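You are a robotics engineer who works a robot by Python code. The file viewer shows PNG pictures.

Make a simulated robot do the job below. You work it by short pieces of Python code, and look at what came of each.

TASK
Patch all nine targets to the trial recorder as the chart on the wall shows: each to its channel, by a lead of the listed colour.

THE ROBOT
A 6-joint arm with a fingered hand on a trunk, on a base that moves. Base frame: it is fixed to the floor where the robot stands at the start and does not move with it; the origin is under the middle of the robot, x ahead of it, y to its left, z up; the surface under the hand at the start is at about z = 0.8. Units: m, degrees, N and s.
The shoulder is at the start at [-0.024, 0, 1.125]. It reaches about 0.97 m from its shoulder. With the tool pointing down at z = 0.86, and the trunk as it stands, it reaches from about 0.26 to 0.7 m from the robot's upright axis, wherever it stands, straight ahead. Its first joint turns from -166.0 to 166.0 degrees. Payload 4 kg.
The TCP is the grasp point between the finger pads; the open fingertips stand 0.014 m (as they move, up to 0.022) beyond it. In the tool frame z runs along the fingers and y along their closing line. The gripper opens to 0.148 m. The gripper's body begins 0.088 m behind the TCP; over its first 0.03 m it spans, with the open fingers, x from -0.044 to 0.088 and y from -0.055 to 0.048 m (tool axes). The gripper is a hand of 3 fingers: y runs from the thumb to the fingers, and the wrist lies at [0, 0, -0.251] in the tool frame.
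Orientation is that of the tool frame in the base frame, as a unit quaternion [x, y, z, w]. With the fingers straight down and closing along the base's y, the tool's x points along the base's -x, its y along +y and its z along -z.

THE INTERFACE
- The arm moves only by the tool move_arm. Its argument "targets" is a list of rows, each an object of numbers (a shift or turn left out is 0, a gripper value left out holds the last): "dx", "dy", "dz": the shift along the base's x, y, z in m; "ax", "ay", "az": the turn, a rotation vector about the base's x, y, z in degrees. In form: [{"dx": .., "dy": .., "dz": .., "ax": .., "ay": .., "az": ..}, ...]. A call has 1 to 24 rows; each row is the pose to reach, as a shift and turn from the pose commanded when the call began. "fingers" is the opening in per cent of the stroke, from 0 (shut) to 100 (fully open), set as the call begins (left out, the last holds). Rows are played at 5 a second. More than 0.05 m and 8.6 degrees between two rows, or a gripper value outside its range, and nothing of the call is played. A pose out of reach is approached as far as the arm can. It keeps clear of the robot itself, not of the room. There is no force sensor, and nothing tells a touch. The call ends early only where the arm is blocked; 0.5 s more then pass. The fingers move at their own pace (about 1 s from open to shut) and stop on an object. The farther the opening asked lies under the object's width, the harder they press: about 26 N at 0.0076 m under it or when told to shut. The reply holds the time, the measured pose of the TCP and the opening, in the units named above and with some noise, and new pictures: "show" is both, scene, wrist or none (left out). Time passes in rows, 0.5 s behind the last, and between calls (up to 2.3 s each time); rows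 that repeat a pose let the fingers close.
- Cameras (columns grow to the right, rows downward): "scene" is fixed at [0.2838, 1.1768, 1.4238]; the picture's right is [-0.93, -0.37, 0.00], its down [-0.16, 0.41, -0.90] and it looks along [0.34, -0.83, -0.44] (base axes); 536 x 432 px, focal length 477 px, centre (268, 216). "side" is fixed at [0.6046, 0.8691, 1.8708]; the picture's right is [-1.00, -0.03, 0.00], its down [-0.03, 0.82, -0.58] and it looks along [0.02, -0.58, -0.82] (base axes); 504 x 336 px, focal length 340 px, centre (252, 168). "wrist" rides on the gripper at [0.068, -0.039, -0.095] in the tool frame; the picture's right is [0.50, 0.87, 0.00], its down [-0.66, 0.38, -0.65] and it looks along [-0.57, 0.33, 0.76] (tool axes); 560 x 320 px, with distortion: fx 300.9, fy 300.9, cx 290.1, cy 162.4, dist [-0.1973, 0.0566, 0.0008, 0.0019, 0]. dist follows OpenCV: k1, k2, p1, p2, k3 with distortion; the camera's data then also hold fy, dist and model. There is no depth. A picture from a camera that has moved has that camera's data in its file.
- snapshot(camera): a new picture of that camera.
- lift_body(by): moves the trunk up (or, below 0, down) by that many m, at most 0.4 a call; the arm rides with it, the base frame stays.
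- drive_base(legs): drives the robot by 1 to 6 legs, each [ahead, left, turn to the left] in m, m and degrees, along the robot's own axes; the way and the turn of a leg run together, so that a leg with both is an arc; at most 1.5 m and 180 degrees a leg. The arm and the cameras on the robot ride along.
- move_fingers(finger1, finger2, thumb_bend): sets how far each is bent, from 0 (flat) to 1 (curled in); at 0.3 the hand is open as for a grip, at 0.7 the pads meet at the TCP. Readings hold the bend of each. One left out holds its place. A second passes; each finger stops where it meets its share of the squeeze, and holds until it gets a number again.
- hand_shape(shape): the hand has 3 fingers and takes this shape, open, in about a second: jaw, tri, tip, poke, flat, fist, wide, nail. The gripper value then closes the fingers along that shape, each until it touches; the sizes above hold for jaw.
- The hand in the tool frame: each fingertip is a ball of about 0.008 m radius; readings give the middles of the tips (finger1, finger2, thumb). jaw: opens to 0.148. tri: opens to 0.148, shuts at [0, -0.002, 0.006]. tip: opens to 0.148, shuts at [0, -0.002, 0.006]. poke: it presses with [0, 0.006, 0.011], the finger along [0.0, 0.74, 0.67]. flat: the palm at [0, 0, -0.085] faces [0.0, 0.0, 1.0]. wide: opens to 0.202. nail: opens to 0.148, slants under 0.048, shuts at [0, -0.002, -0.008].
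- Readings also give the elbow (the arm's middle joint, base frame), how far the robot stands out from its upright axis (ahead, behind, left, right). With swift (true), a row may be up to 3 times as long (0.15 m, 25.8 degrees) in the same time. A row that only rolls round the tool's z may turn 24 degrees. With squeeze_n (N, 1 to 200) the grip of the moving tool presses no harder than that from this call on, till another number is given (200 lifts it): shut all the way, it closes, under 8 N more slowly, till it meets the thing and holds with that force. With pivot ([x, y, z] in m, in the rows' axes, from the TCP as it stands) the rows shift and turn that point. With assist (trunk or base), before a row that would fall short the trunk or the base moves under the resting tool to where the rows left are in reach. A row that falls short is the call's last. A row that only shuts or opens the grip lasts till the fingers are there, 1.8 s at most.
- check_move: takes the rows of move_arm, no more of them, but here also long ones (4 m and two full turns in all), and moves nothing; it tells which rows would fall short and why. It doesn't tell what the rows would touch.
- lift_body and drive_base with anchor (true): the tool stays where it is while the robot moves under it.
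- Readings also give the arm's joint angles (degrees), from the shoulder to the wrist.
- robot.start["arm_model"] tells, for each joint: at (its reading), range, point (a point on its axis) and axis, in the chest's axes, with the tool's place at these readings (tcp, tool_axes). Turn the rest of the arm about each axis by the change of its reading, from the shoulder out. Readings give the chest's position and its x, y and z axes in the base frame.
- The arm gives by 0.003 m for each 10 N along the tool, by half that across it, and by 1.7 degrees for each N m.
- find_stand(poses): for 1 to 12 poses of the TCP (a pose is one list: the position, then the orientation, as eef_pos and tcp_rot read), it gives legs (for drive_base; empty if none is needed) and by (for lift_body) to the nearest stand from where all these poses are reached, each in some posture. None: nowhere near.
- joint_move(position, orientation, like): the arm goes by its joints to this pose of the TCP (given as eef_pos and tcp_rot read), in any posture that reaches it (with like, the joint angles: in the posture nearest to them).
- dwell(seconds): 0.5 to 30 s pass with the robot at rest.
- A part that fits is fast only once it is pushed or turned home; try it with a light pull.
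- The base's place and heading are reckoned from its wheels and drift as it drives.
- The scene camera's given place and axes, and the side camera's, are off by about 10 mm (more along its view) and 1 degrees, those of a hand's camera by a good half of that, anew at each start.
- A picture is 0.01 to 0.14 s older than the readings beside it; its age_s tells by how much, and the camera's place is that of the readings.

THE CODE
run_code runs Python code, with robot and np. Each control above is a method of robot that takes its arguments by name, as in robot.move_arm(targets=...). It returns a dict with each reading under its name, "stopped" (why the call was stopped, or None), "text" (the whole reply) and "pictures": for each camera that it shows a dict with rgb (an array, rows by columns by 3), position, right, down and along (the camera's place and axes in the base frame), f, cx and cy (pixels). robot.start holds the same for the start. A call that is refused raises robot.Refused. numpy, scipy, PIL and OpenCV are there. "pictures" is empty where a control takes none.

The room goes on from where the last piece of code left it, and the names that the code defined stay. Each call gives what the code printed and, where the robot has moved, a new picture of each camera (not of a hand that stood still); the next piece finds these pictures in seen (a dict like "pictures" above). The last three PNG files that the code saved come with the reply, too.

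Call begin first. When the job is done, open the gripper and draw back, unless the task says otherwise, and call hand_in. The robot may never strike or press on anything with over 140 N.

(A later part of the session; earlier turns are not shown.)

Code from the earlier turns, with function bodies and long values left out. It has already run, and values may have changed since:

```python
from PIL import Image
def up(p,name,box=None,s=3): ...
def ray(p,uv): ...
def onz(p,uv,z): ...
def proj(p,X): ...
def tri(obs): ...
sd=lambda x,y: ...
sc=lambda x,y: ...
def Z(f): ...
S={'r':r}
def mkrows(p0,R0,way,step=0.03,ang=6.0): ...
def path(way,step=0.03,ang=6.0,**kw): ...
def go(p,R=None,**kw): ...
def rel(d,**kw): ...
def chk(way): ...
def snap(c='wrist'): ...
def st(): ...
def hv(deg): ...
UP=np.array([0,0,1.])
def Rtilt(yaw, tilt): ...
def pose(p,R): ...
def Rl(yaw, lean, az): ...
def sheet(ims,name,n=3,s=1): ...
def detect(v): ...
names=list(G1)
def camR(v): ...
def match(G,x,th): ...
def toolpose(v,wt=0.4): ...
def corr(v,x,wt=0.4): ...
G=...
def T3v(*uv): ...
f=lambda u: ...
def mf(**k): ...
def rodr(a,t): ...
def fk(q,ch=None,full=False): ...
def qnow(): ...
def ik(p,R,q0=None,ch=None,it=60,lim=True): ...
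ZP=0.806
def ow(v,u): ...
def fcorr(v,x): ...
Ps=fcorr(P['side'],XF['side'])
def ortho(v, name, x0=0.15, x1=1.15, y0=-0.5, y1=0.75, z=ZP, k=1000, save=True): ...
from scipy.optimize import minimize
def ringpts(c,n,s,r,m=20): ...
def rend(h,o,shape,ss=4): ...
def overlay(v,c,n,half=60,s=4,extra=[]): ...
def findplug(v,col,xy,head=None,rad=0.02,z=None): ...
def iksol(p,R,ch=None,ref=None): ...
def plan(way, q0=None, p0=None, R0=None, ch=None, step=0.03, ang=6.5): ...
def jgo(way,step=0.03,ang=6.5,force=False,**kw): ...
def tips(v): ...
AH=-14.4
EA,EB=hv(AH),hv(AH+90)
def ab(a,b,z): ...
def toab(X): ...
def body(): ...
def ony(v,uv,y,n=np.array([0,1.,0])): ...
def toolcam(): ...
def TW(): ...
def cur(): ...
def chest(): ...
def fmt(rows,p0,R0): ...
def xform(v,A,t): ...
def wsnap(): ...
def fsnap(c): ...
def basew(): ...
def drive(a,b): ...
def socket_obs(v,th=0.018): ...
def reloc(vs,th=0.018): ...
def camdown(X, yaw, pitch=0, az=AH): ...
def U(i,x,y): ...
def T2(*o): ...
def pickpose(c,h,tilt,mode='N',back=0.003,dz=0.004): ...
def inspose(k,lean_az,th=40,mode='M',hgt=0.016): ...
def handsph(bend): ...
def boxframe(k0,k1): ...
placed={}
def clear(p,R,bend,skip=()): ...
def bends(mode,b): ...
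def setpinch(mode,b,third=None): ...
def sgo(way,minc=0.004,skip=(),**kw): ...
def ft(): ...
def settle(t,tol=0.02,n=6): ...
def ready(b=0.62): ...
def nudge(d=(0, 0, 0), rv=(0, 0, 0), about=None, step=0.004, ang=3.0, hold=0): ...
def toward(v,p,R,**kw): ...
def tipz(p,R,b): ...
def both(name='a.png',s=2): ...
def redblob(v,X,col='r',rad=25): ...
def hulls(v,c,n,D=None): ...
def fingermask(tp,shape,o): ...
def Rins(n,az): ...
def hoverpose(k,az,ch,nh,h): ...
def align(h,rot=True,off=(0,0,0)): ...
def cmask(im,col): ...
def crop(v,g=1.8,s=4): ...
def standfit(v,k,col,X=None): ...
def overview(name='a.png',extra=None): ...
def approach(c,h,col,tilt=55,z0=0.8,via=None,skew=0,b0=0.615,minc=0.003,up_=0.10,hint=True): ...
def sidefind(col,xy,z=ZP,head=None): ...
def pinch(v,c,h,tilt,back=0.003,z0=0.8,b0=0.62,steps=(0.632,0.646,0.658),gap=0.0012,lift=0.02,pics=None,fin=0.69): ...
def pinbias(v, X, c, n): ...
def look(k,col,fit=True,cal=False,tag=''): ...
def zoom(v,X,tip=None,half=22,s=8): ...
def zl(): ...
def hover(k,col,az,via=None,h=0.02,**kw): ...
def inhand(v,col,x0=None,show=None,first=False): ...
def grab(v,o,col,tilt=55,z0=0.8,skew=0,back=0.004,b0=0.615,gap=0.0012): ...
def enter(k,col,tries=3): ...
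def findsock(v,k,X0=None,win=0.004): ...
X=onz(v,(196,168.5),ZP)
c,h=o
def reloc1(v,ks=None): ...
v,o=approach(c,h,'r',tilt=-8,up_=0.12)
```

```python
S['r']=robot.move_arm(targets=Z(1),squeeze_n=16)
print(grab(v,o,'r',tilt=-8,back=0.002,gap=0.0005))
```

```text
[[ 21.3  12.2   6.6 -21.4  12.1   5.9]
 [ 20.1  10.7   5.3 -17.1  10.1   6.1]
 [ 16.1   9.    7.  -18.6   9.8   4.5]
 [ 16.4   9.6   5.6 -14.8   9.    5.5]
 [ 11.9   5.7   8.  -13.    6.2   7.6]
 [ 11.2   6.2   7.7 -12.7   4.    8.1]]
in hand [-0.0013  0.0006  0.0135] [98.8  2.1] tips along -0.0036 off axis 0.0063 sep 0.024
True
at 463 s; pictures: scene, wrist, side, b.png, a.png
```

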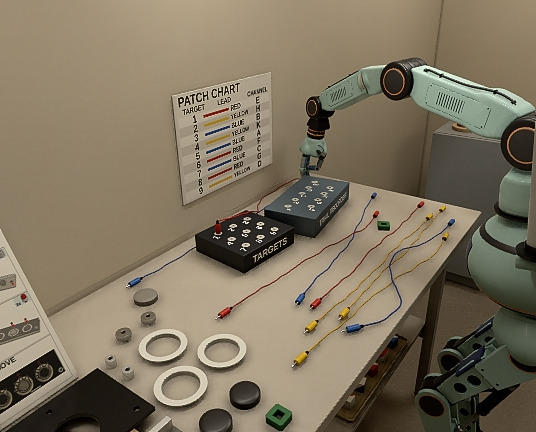

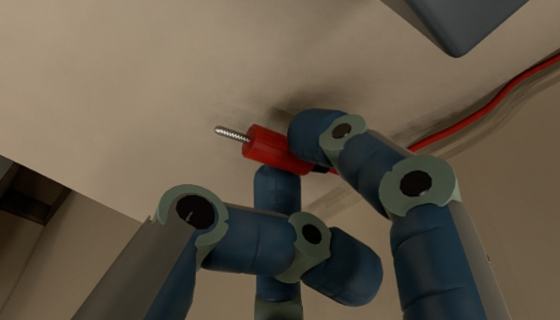

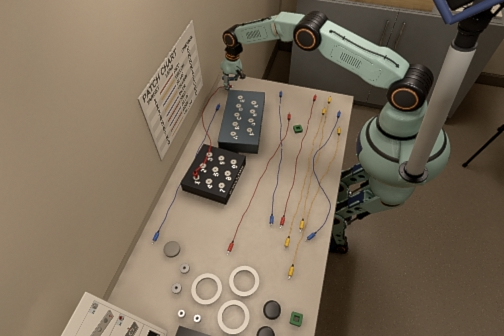

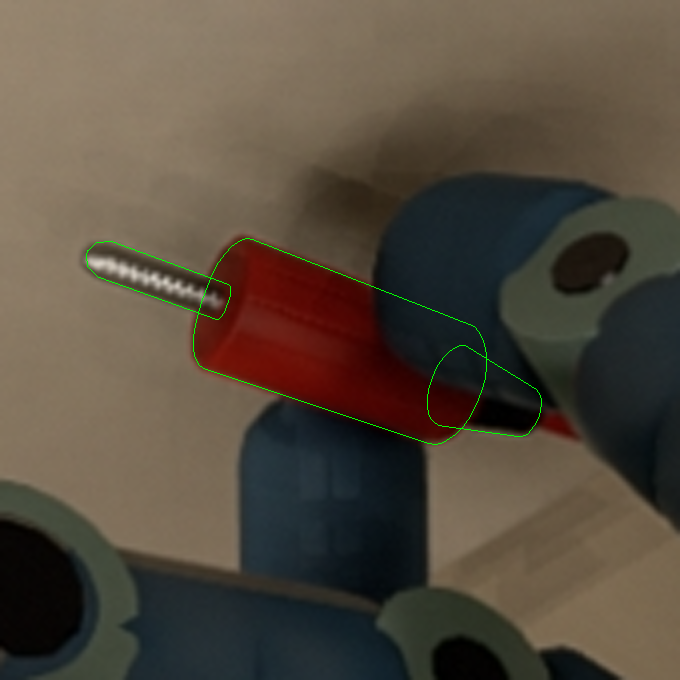

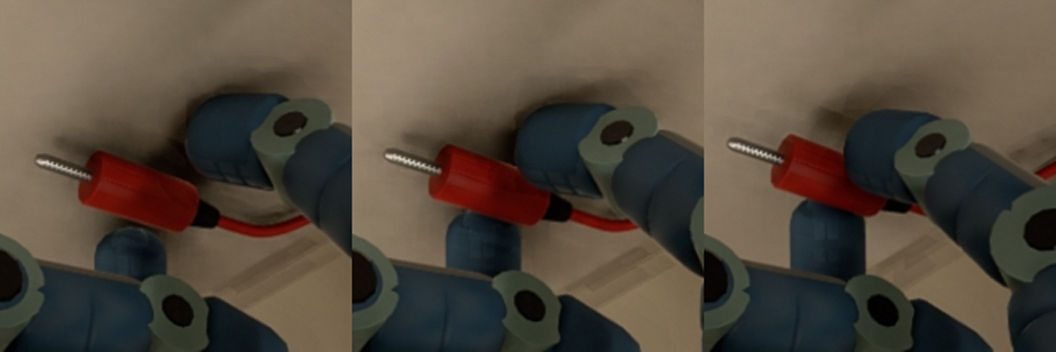

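```python
def putdown(col,X,h,z0,via=None,tilt=None):
    c,n,x=S['ih']; t=90-x[3]*2 if tilt is None else tilt; R=Rtilt(h,t); X=np.array([X[0],X[1],z0+0.007]); p=X-R@c
    sgo((via or [])+[(p+UP*0.04,R),(p+UP*0.012,R)],step=0.015,ang=5)
    v=wsnap(); S['ih']=inhand(v,col,S['ih'][2]); c,n,x=S['ih']; p,R=v['tool']; nw=R@n; Y=p+R@c
    print('axis',nw,'centre',Y)
    hn=np.array([nw[0],nw[1],0]); hn/=np.linalg.norm(hn)
    nudge([0,0,z0+0.0072-Y[2]],np.degrees(np.cross(nw,hn)),about=Y)
    mf(finger1=0.645,finger2=0.645); nudge([0,0,0.003]); mf(finger1=0.615,finger2=0.615); nudge([0,0,0.012]); ft()
    v=wsnap(); o=findplug(v,col,Y,z=z0+0.006); print(o); return v,o
p0,R0=cur()
v,o=putdown('r',ab(0.69,-0.025,0),-115,0.8637,via=[(p0+UP*0.10-EA*0.01,R0)])
overview()
```

```text
off by [ 0.0015 -0.0025  0.0007] 0.1
axis [-0.4702 -0.8825  0.0002] centre [ 0.663  -0.198   0.8827]
[0.61, 0.61, 0.99] [[0.0212, 0.0117, 0.0062], [-0.0215, 0.0122, 0.0053], [0.0, 0.0277, -0.0387]]
(array([ 0.6537, -0.2044,  0.8697]), np.float64(165.52166691959246))
at 473 s; pictures: scene, wrist, side, a.png
```

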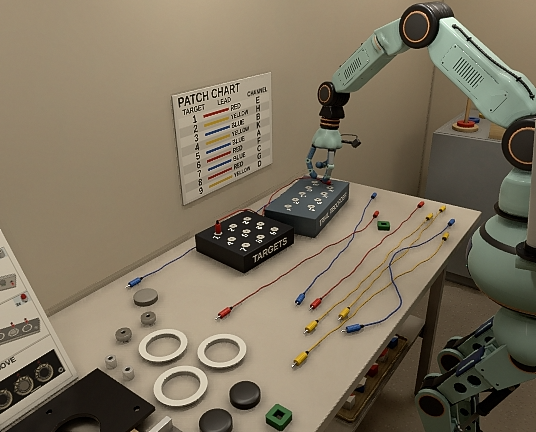

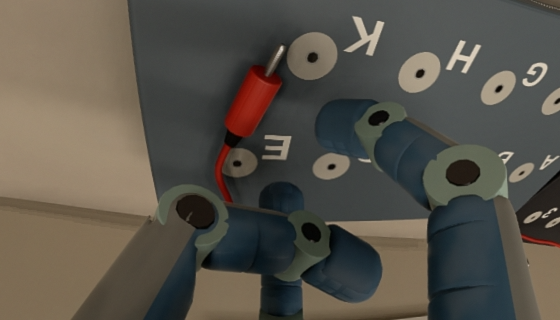

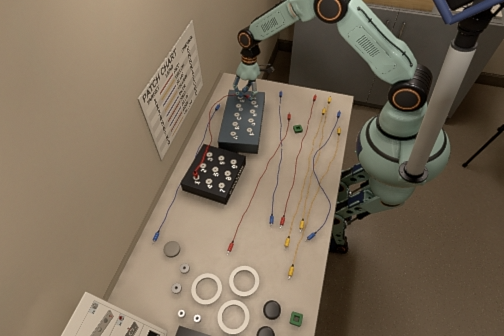

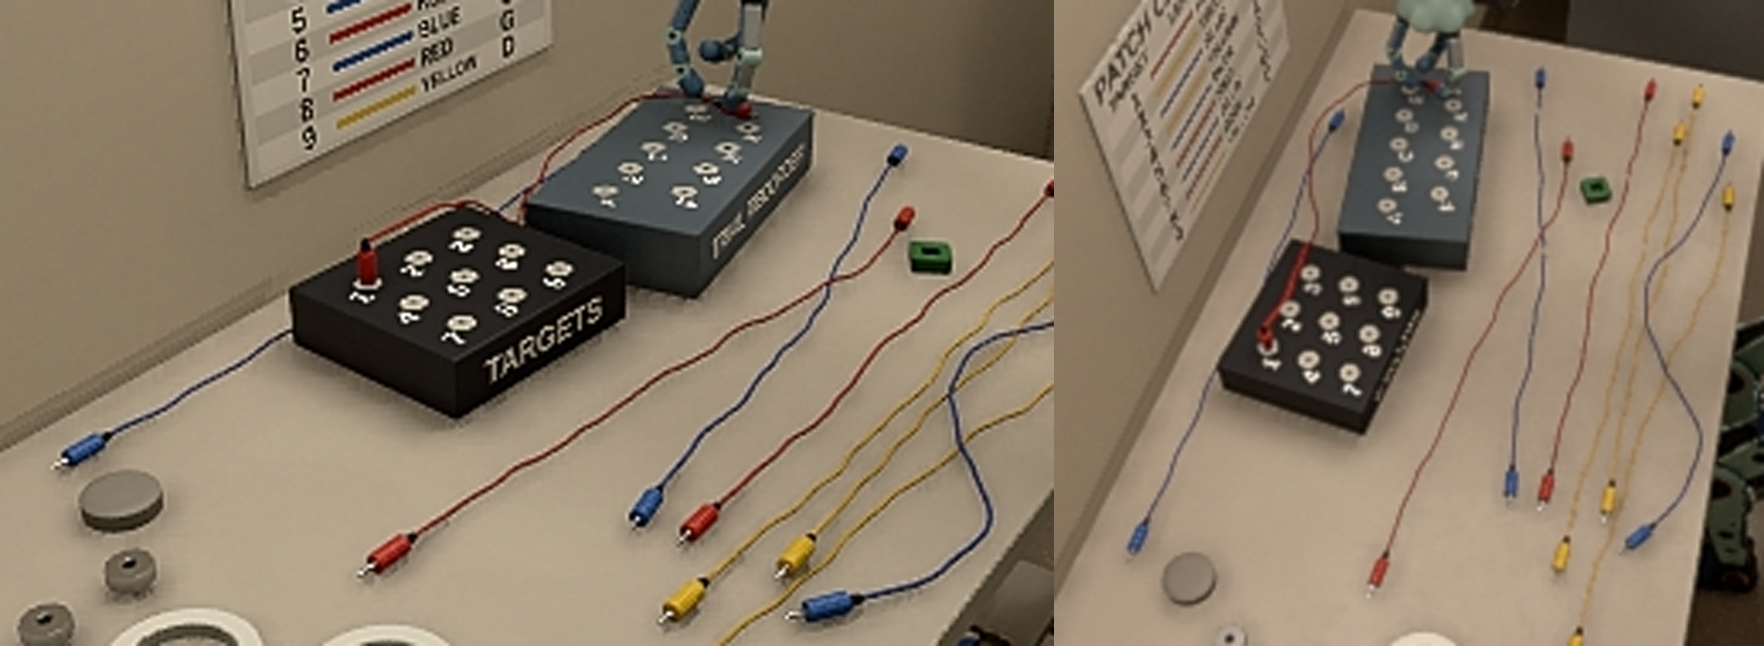

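```python
v0=v; c,h=o
nudge([0,0,0.03],step=0.01)
v,o=approach(c,h,'r',tilt=0,z0=0.8637,up_=0.03)
def fit3(vs,col,c,h):
    crs=[]
    for v in vs:
        u=proj(v,c)[0]; H=75; o_=np.maximum(u.astype(int)-H,0); cr=v['rgb'][o_[1]:int(u[1])+H,o_[0]:int(u[0])+H]; crs.append((v,o_,cmask(cr,col),cmask(cr,'k')))
    geo=lambda x:(x[:3]/1000,hv(x[3]*3)*np.cos(np.radians(x[4]*3))+UP*np.sin(np.radians(x[4]*3)))
    def cost(x):
        s=0
        for v,o_,mc,mk in crs:
            hh=hulls(v,*geo(x)); b=rend(hh[0],o_,mc.shape); t=rend(hh[1],o_,mc.shape)*(1-b); s+=float((b*(1-2*mc)).sum()+0.7*(t*(1-2*mk)).sum())
        return s
    x0=np.r_[c*1000,h/3,0]
    for k in (3,1): x0=minimize(cost,x0,method='Nelder-Mead',options=dict(initial_simplex=np.vstack([x0,x0+np.eye(5)*k]),xatol=0.05,fatol=0.3)).x
    return x0[:3]/1000,x0[3]*3,x0[4]*3
print(fit3([v0,v],'r',o[0],o[1])); up(v,'a.png',s=2)
```

```text
pos [0.6477, -0.204, 0.8926] q [7.2, 38.8, 0.0, 87.4, 0.9, 46.1, -7.9] w 0.0368 [0.61, 0.61, 1.0] [[0.0212, 0.0117, 0.0062], [-0.0215, 0.0122, 0.0053], [0.0, 0.0277, -0.0387]] base [0.1384, 0.0036, -14.7] t 478.6
plug (array([ 0.6506, -0.2095,  0.8697]), np.float64(154.42027609327977)) {'rbox': 0.0024}
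(array([ 0.6487, -0.2046,  0.8757]), np.float64(162.2983073833179), np.float64(-12.149144487788684))
at 479 s; pictures: scene, wrist, side, b.png, a.png
```

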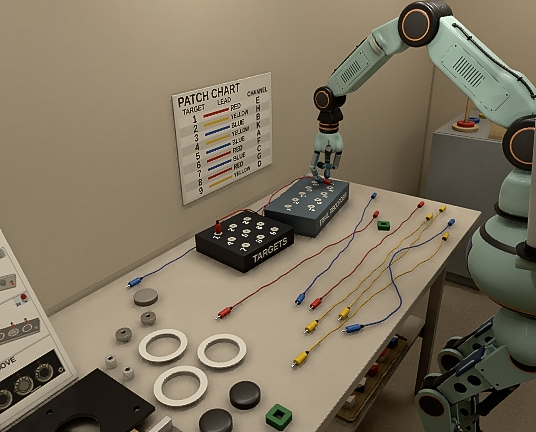

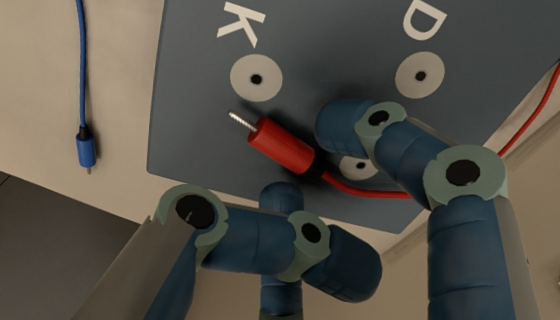

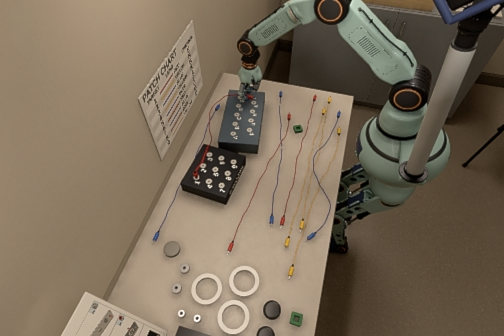

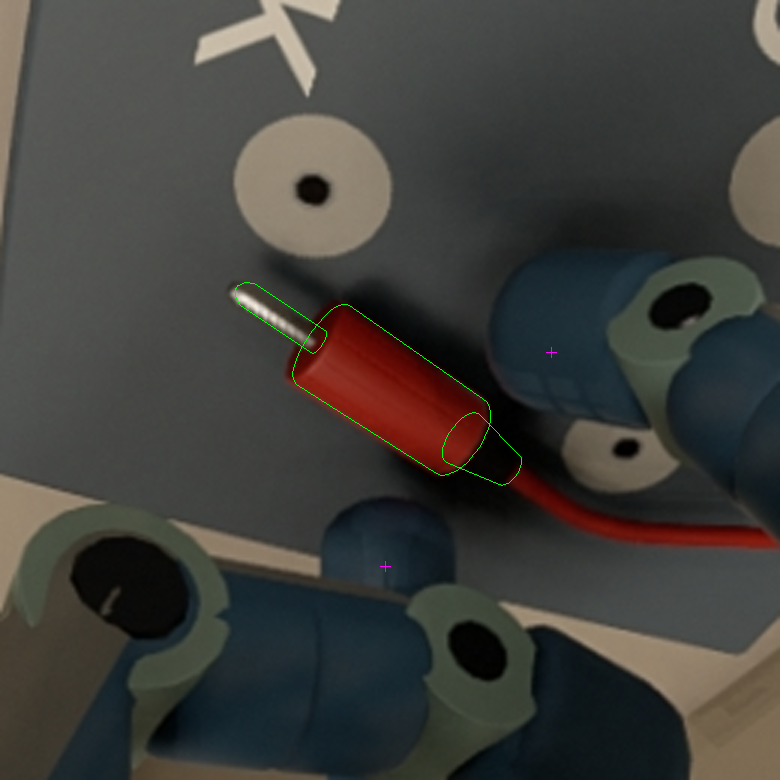

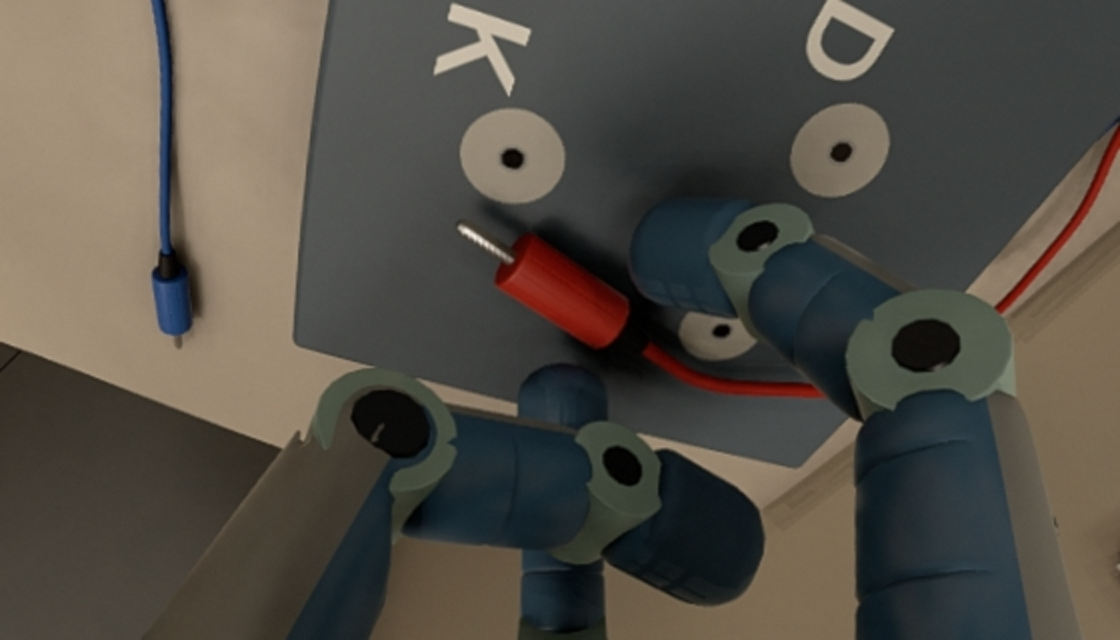

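```python
v1=v; c=np.array([0.6495,-0.206,0.873])
p,R=pickpose(c,172,32,dz=0.016); print(iksol(p,R),clear(p,R,[.62,.62,1]),clear(*pickpose(c,172,32,dz=0.001),[.62,.62,1]))
nudge([0,0,0.02],step=0.01)
sgo([(p+UP*0.02,R),(p,R)],step=0.015,ang=4); v=wsnap()
f=fit3([v0,v1,v],'r',c,162); print(f)
n_=hv(f[1])*np.cos(np.radians(f[2]))+UP*np.sin(np.radians(f[2]))
sheet([overlay(q,f[0],n_,half=70) for q in (v0,v1,v)],'a.png',3)
```

```text
(array([  4.6393,  64.8697,  38.8381,  -5.6294, 100.0474, -11.1025]), True) {'wall': 0.0054, 'rbox': 0.0154} {'wall': 0.0054, 'rbox': 0.0004}
off by [-0.0014  0.0012  0.003 ] 0.1
(array([ 0.649 , -0.2048,  0.8759]), np.float64(162.18956918888642), np.float64(-12.650373451735627))
at 482 s; pictures: scene, wrist, side, a.png
```

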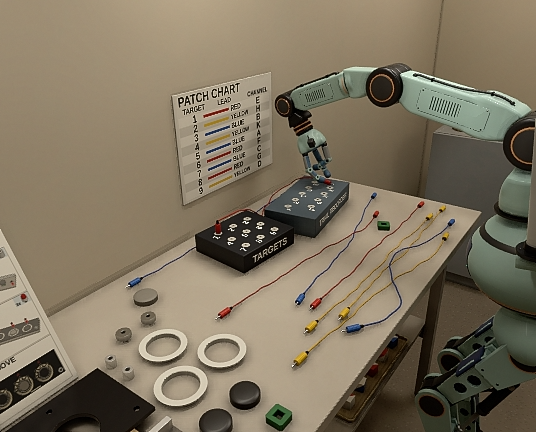

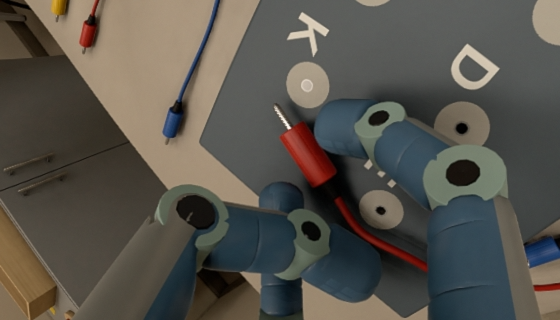

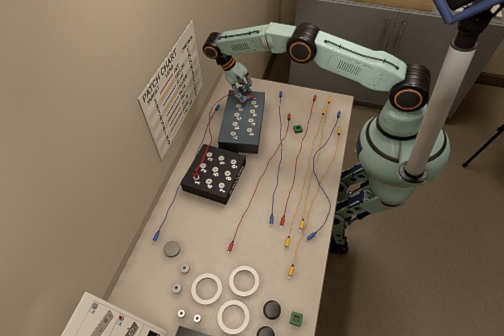

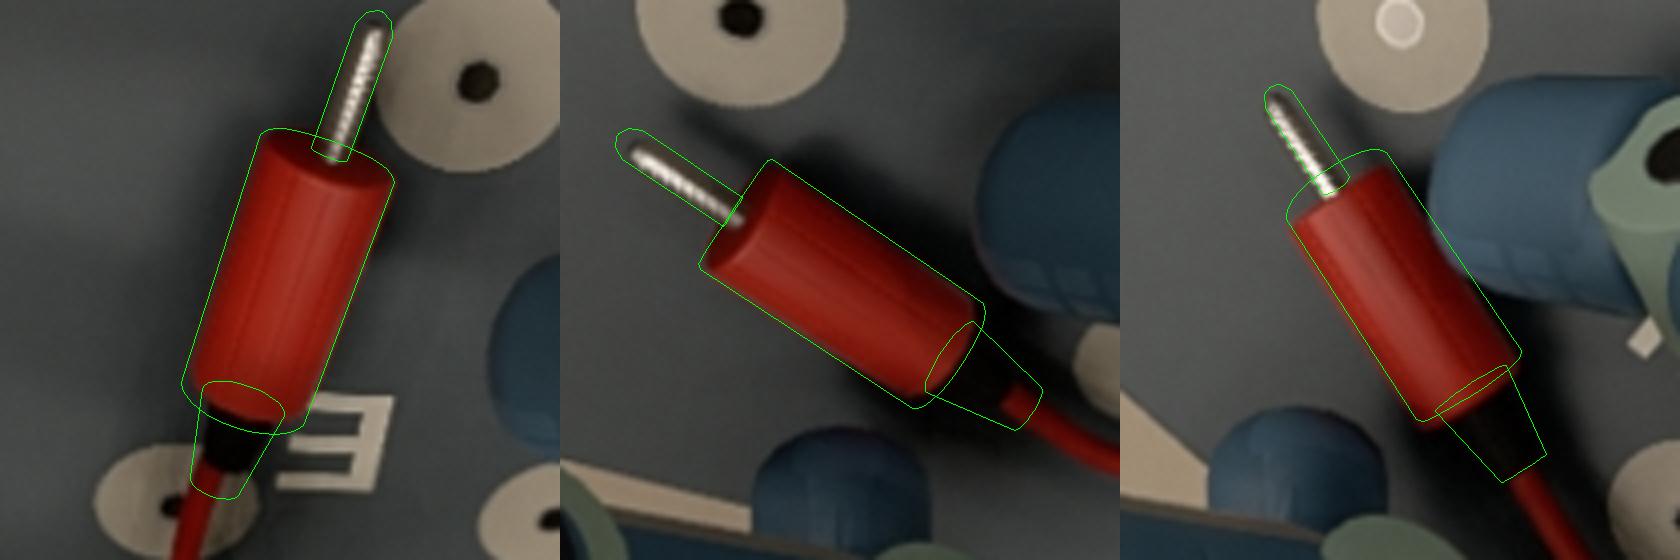

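```python
vv=(v0,v1,v); org=[proj(q,f[0])[0].astype(int)-70 for q in vv]
tp_=tri([(q,o_+(np.array(u)+0.5)/4-0.5) for q,o_,u in zip(vv,org,[(378,22),(66,148),(150,90)])])
bt_=tri([(q,o_+(np.array(u)+0.5)/4-0.5) for q,o_,u in zip(vv,org,[(217,466),(452,402),(398,476)])])
d=tp_[0]-bt_[0]; L=np.linalg.norm(d); d/=L; print(tp_,bt_,L,np.degrees(np.arctan2(d[1],d[0])),np.degrees(np.arcsin(d[2])))
c=bt_[0]+d*0.024; print(c)
sheet([overlay(q,c,d,half=70) for q in vv],'a.png',3)
```

```text
(array([ 0.6239, -0.1967,  0.871 ]), [0.0002, 0.0005, 0.0005]) (array([ 0.6703, -0.2126,  0.8802]), [0.0011, 0.0004, 0.0014]) 0.049870354337508485 161.1429236903351 -10.609105935293787
[ 0.648  -0.2049  0.8758]
at 482 s; pictures: a.png
```

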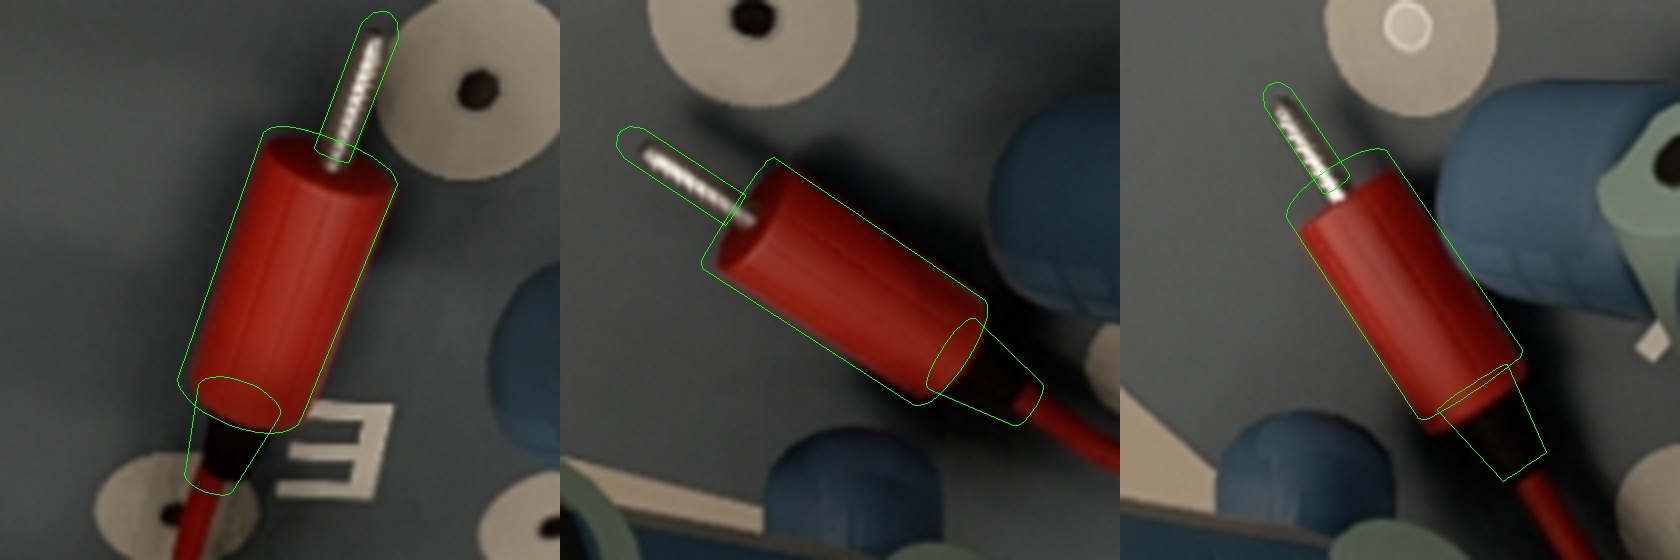

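```python
oa=findplug(v,'r',c,z=0.8697); S['r']=robot.dwell(seconds=2); v=wsnap(); o=findplug(v,'r',c,z=0.8697); print(oa,o)
Image.fromarray(overlay(v,o[0],hv(o[1]),half=70,s=6)).save('a.png')
```

```text
(array([ 0.6492, -0.2098,  0.8697]), np.float64(154.65245751300728)) (array([ 0.6491, -0.2099,  0.8697]), np.float64(154.75552356125996))
at 484 s; pictures: scene, wrist, side, a.png
```

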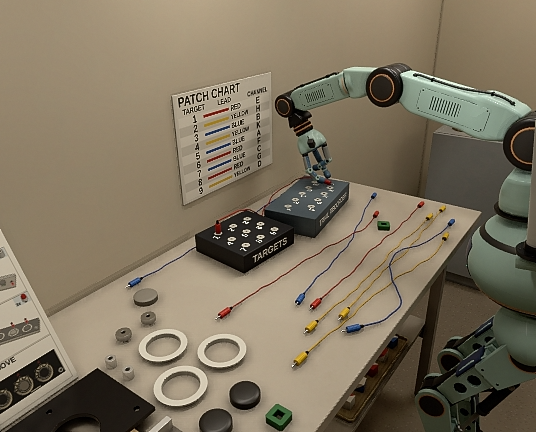

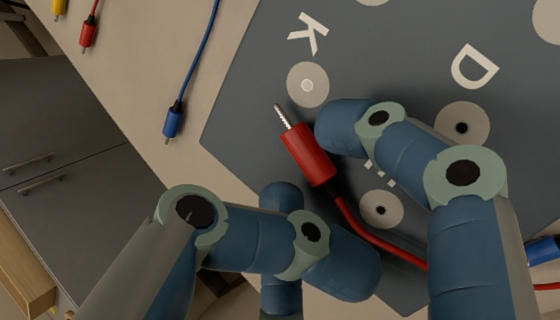

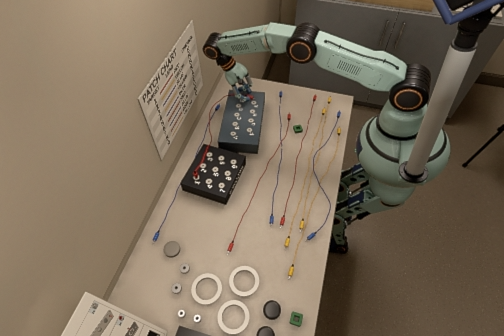

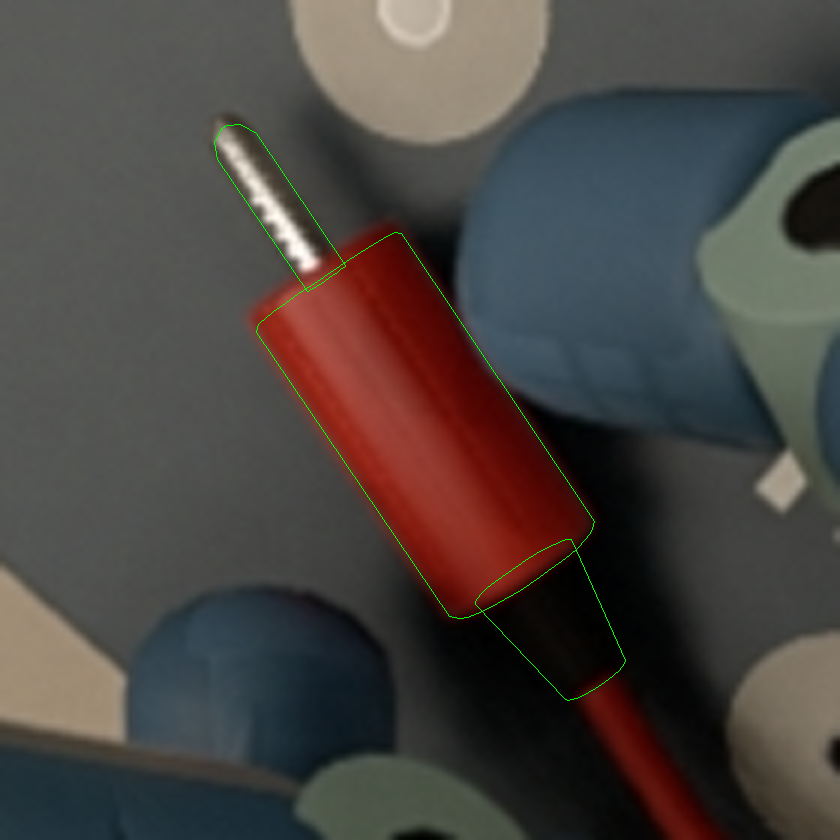

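```python
print(clear(*pickpose(o[0],164,28),[.62,.62,1]))
ok=grab(v,o,'r',tilt=28,z0=0.8637,skew=9,back=0.004,gap=0.001); print(ok)
if ok:
    c,n,x=S['ih']; R=Rtilt(-112,28); p=ab(0.69,-0.03,0.8637+0.02)-R@c
    sgo([(p,R)],step=0.015,ang=5); v=wsnap(); S['ih']=inhand(v,'r',x,show='c.png'); c,n,x=S['ih']; print(c,x[3:]*2); ft()
```

```text
{'wall': 0.0198, 'rbox': 0.0004}
[[ 21.9  13.1   6.1 -21.5  12.2   5.3]
 [ 17.4  10.3   6.2 -17.7   9.8   5.7]
 [ 17.2  10.1   7.  -16.1   8.1   6.1]
 [ 15.    7.8   5.8 -14.5   7.8   5.8]
 [ 13.1   5.7   9.3 -12.1   6.2   9.1]
 [ 10.7   5.9   7.1 -14.    8.1   8.3]]
in hand [-0.0013  0.0042  0.0163] [61.2  1.4] tips along -0.0066 off axis 0.0062 sep 0.0248
True
[-0.0026  0.0048  0.0171] [60.4453  0.1101]
[0.69, 0.64, 1.0] [[0.0091, 0.0048, 0.0066], [-0.0142, 0.0087, 0.0086], [0.0005, 0.0278, -0.0387]]
at 497 s; pictures: scene, wrist, side, b.png, a.png, c.png
```

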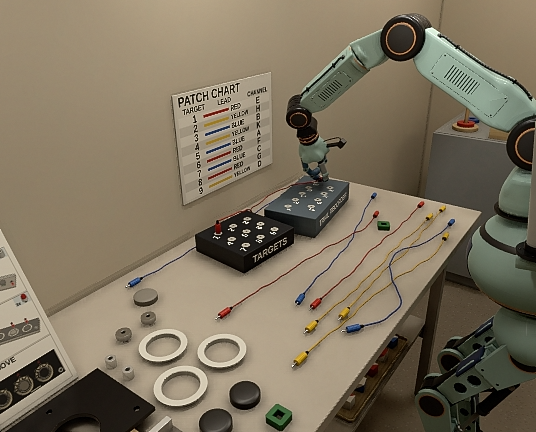

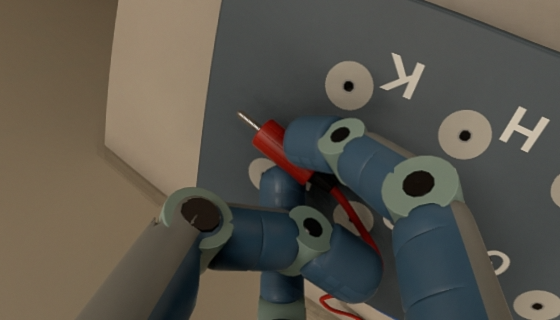

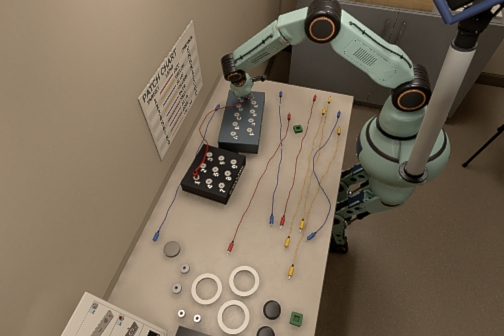

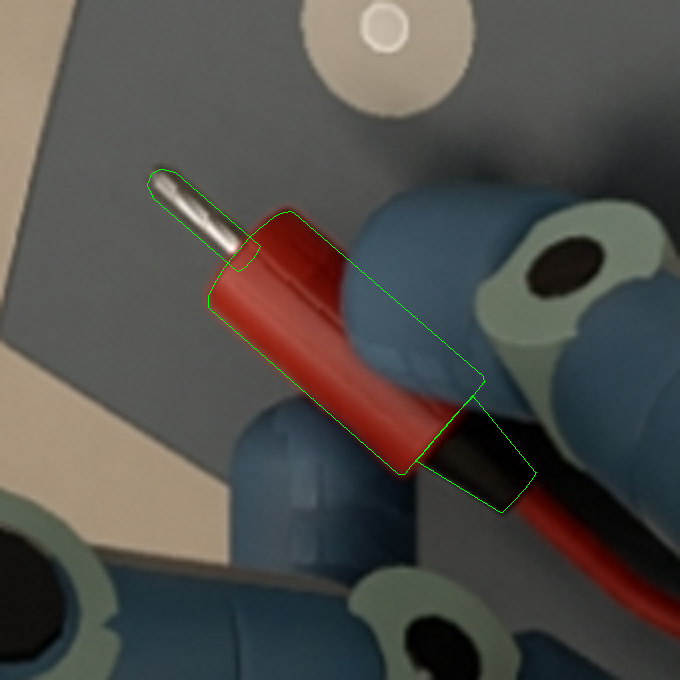

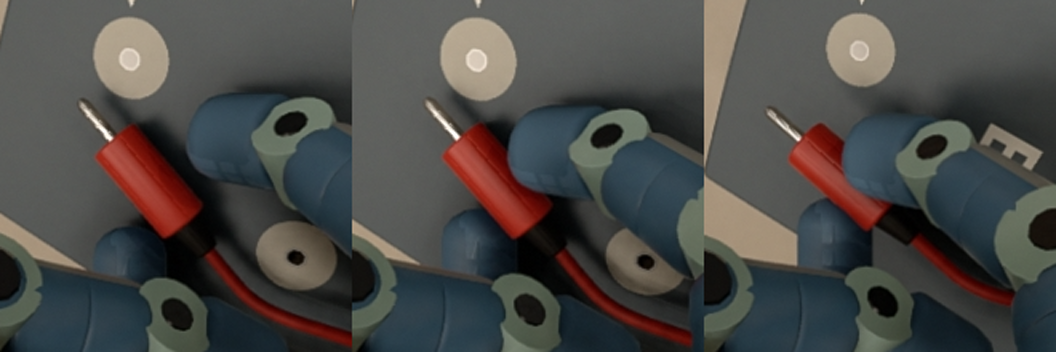

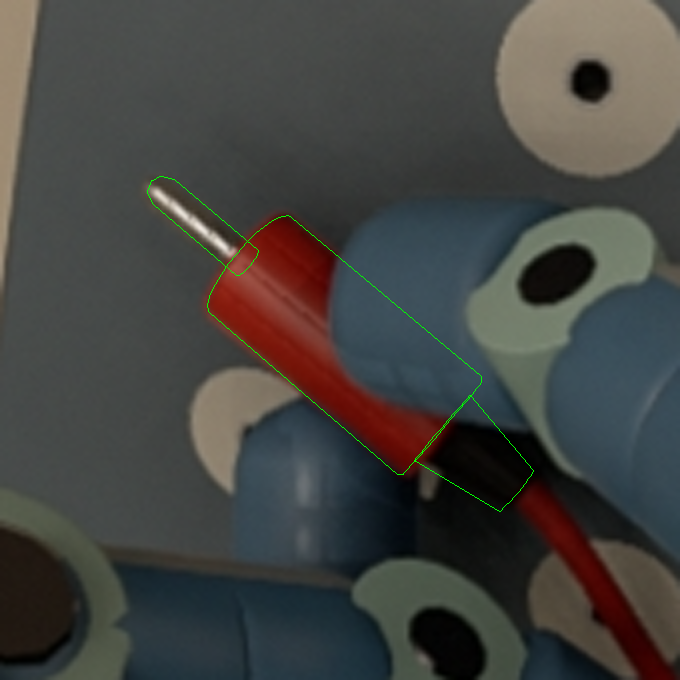

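```python
def pivot(col,z0,tilt_to,press=0.0012,stepd=8):
    for i in range(8):
        v=wsnap(); S['ih']=inhand(v,col,S['ih'][2]); c,n,x=S['ih']; p,R=v['tool']; tp=np.array(S['r']['fingertips']); m=(tp[0]+tp[1])/2
        A=c+n*((m-c)@n); Aw=p+R@A; tilt=np.degrees(np.arccos(-R[2,2]))
        print('tilt %.1f theta %.1f psi %.1f axis z %.1f tips z %.1f along %.1f'%(tilt,x[3]*2,x[4]*2,(Aw[2]-z0)*1000,((p+R@m)[2]-z0)*1000,(m-c)@n*1000),(tp[:2]*1000).round(1).ravel())
        if tilt>tilt_to-1: break
        dz=max(z0+0.0068-press-Aw[2],z0+0.0092-(p+R@m)[2]); da=0 if i==0 else min(stepd,tilt_to-tilt)
        nudge([0,0,dz],R[:,0]*da,about=cur()[0]+(Aw-p),ang=2)
    return v
v=pivot('r',0.8637,58)
nudge([0,0,0.02]); v=wsnap(); S['ih']=inhand(v,'r',S['ih'][2],show='a.png'); print(S['ih']); ft()
```

```text
tilt 27.8 theta 60.4 psi 0.1 axis z 20.0 tips z 27.3 along -6.4 [  9.1   4.8   6.6 -14.2   8.7   8.6]
tilt 27.8 theta 61.3 psi 0.7 axis z 5.8 tips z 13.0 along -6.3 [ 10.8   5.4   7.2 -13.8   7.5   8.2]
tilt 35.8 theta 54.6 psi 1.5 axis z 6.3 tips z 13.2 along -7.1 [ 10.1   5.8   7.1 -13.8   7.5   8.2]
tilt 43.7 theta 50.6 psi 2.0 axis z 5.9 tips z 13.1 along -7.8 [  9.2   5.2   5.6 -12.8   7.1   8.2]
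tilt 51.6 theta 44.7 psi 1.4 axis z 6.4 tips z 13.6 along -7.7 [  9.6   3.4   5.7 -12.8   7.1   8.2]
tilt 57.9 theta 41.5 psi 2.0 axis z 7.1 tips z 13.3 along -8.1 [  9.7   2.8   6.2 -13.8   6.5   7.6]
(array([-0.0023,  0.0061,  0.0187]), array([ 0.0315, -0.7389,  0.6731]), array([-2.3472,  6.057 , 18.681 , 23.8336,  0.9013]))
[0.68, 0.65, 1.0] [[0.0086, 0.005, 0.0062], [-0.0138, 0.0073, 0.0091], [0.0002, 0.0278, -0.0389]]
at 505 s; pictures: scene, wrist, side, a.png
```

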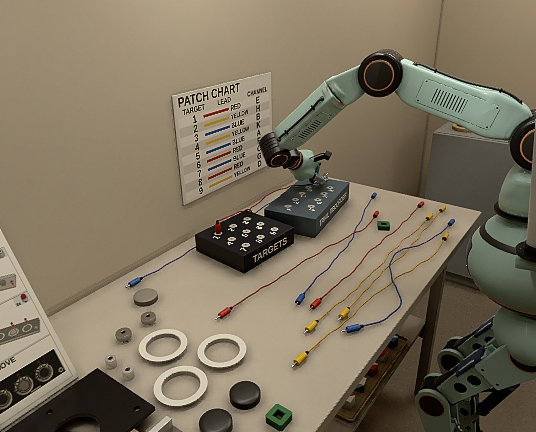

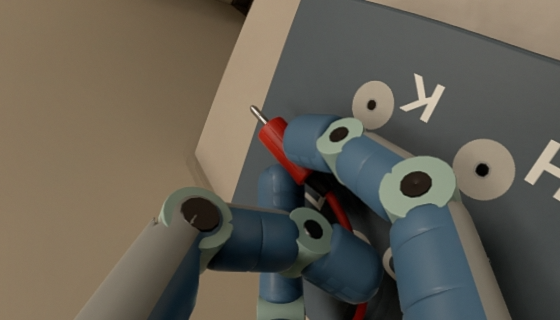

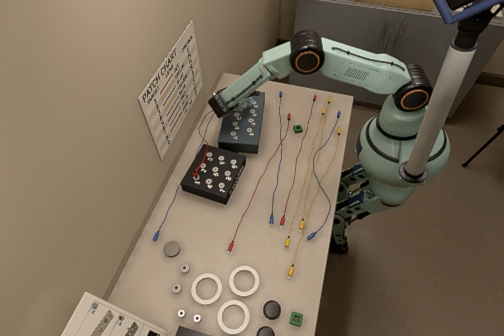

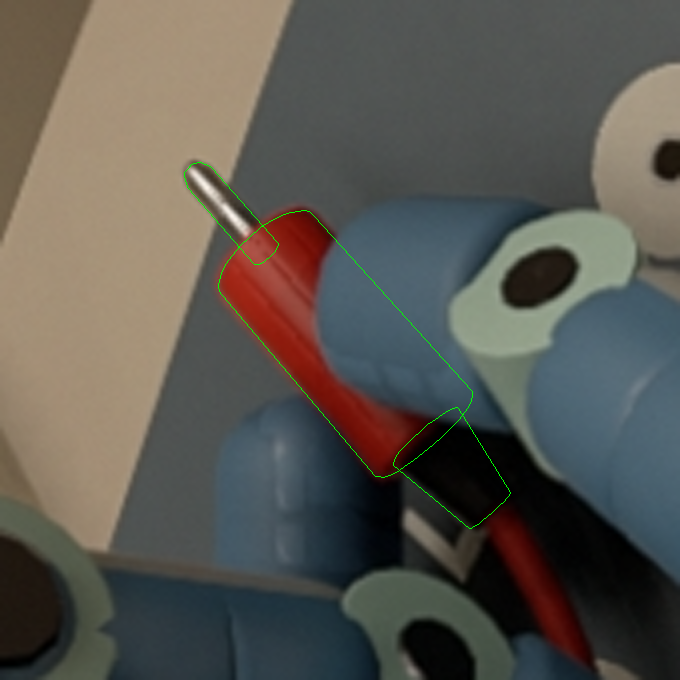

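```python
def reseat(col,z0,tilt=57,fwd=0.003):
    v=wsnap(); S['ih']=inhand(v,col,S['ih'][2]); c,n,x=S['ih']; p,R=v['tool']; tp=np.array(S['r']['fingertips']); m=(tp[0]+tp[1])/2
    Aw=p+R@(c+n*((m-c)@n)); nudge([0,0,z0+0.007-Aw[2]])
    mf(finger1=0.652,finger2=0.652); ft()
    v=wsnap(); p,R=v['tool']; e=R[:,2]*[1,1,0]; e/=np.linalg.norm(e)
    nudge(e*fwd+UP*(z0+0.0094-tipz(p,R,0.652))); v1=wsnap()
    mf(finger1=0.662,finger2=0.662); ft(); mf(finger1=0.69,finger2=0.69); ft(); nudge([0,0,0.02]); ft()
    v=wsnap(); S['th0']=90-tilt+3; S['ih']=inhand(v,col,show='b.png',first=True); c,n,x=S['ih']; tp=np.array(S['r']['fingertips']); m=(tp[0]+tp[1])/2-c
    print('in hand',c,(x[3:]*2).round(1),'tips along',round(m@n,4),'off axis',round(np.linalg.norm(m-n*(m@n)),4))
    sheet([q['rgb'][40:260,200:420] for q in (v1,v)],'a.png',2,2)
reseat('r',0.8637,fwd=0.004)
for az in [100,120,135,150]:
    p,R=hoverpose('E',az,*S['ih'][:2],-0.008); print(az,iksol(p,R),clear(p,R,S['r']['bend']))
```

```text
[0.65, 0.64, 1.0] [[0.0155, 0.009, 0.0065], [-0.0164, 0.0099, 0.0063], [0.0002, 0.0278, -0.0389]]
[0.67, 0.66, 1.0] [[0.0106, 0.0073, 0.0047], [-0.0112, 0.0071, 0.0065], [-0.0001, 0.0279, -0.0379]]
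[0.66, 0.68, 1.0] [[0.0118, 0.0067, 0.0087], [-0.0113, 0.0044, 0.0058], [0.0005, 0.0279, -0.0407]]
[0.68, 0.67, 1.0] [[0.0089, 0.0077, 0.0059], [-0.0117, 0.0057, 0.0073], [0.0002, 0.0271, -0.0421]]
in hand [0.0032 0.0036 0.0239] [33.7 18.2] tips along -0.0167 off axis 0.007
100 (array([ -8.4719,  40.0258,  94.6199, -60.5877,  43.7498,  90.5917]), True) {'rbox': 0.0248}
120 (array([ -5.2491,  34.8878, 106.2474, -81.4187,  29.0769,  92.8641]), True) {'rbox': 0.0248}
135 (array([  -1.1446,   32.3479,  112.1575, -106.432 ,   19.45  ,  102.3086]), True) {'rbox': 0.0248}
150 (array([   4.085 ,   31.1068,  115.1991, -150.2752,   12.789 ,  129.4126]), True) {'rbox': 0.0248}
at 512 s; pictures: scene, wrist, side, b.png, a.png
```

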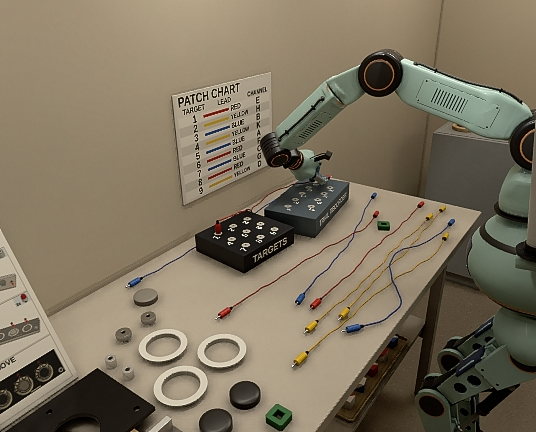

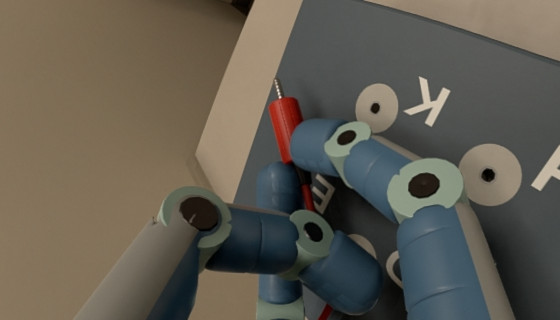

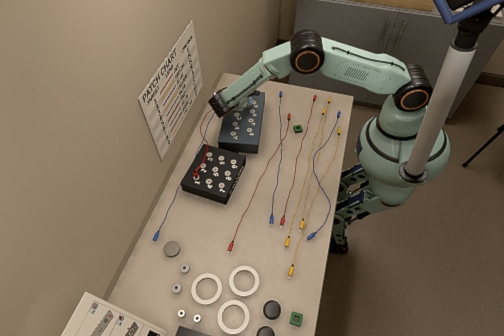

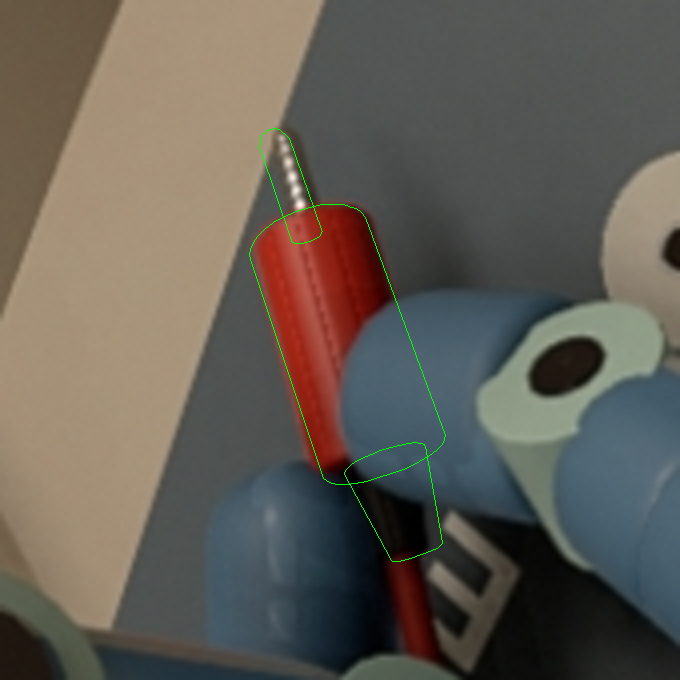

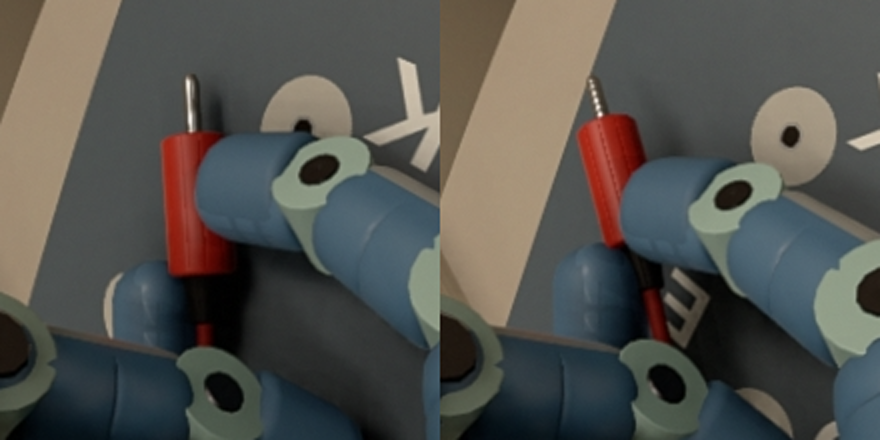

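```python
nudge([0,0,-0.012]); mf(finger1=0.64,finger2=0.64); mf(finger1=0.61,finger2=0.61); nudge([0,0,0.012]); S['r']=robot.dwell(seconds=2)
v=wsnap(); o=findplug(v,'r',ab(0.68,-0.04,0),z=0.8697); print(o,toab(o[0])); ft()
Image.fromarray(overlay(v,o[0],hv(o[1]),half=130,s=3)).save('b.png'); overview()
```

```text
(array([ 0.6546, -0.2129,  0.8697]), np.float64(-149.6509110935109)) [ 0.687  -0.0435  0.8697]
[0.61, 0.61, 1.0] [[0.0208, 0.0129, 0.0058], [-0.0214, 0.0117, 0.0061], [0.0003, 0.0283, -0.0378]]
at 518 s; pictures: scene, wrist, side, b.png, a.png
```

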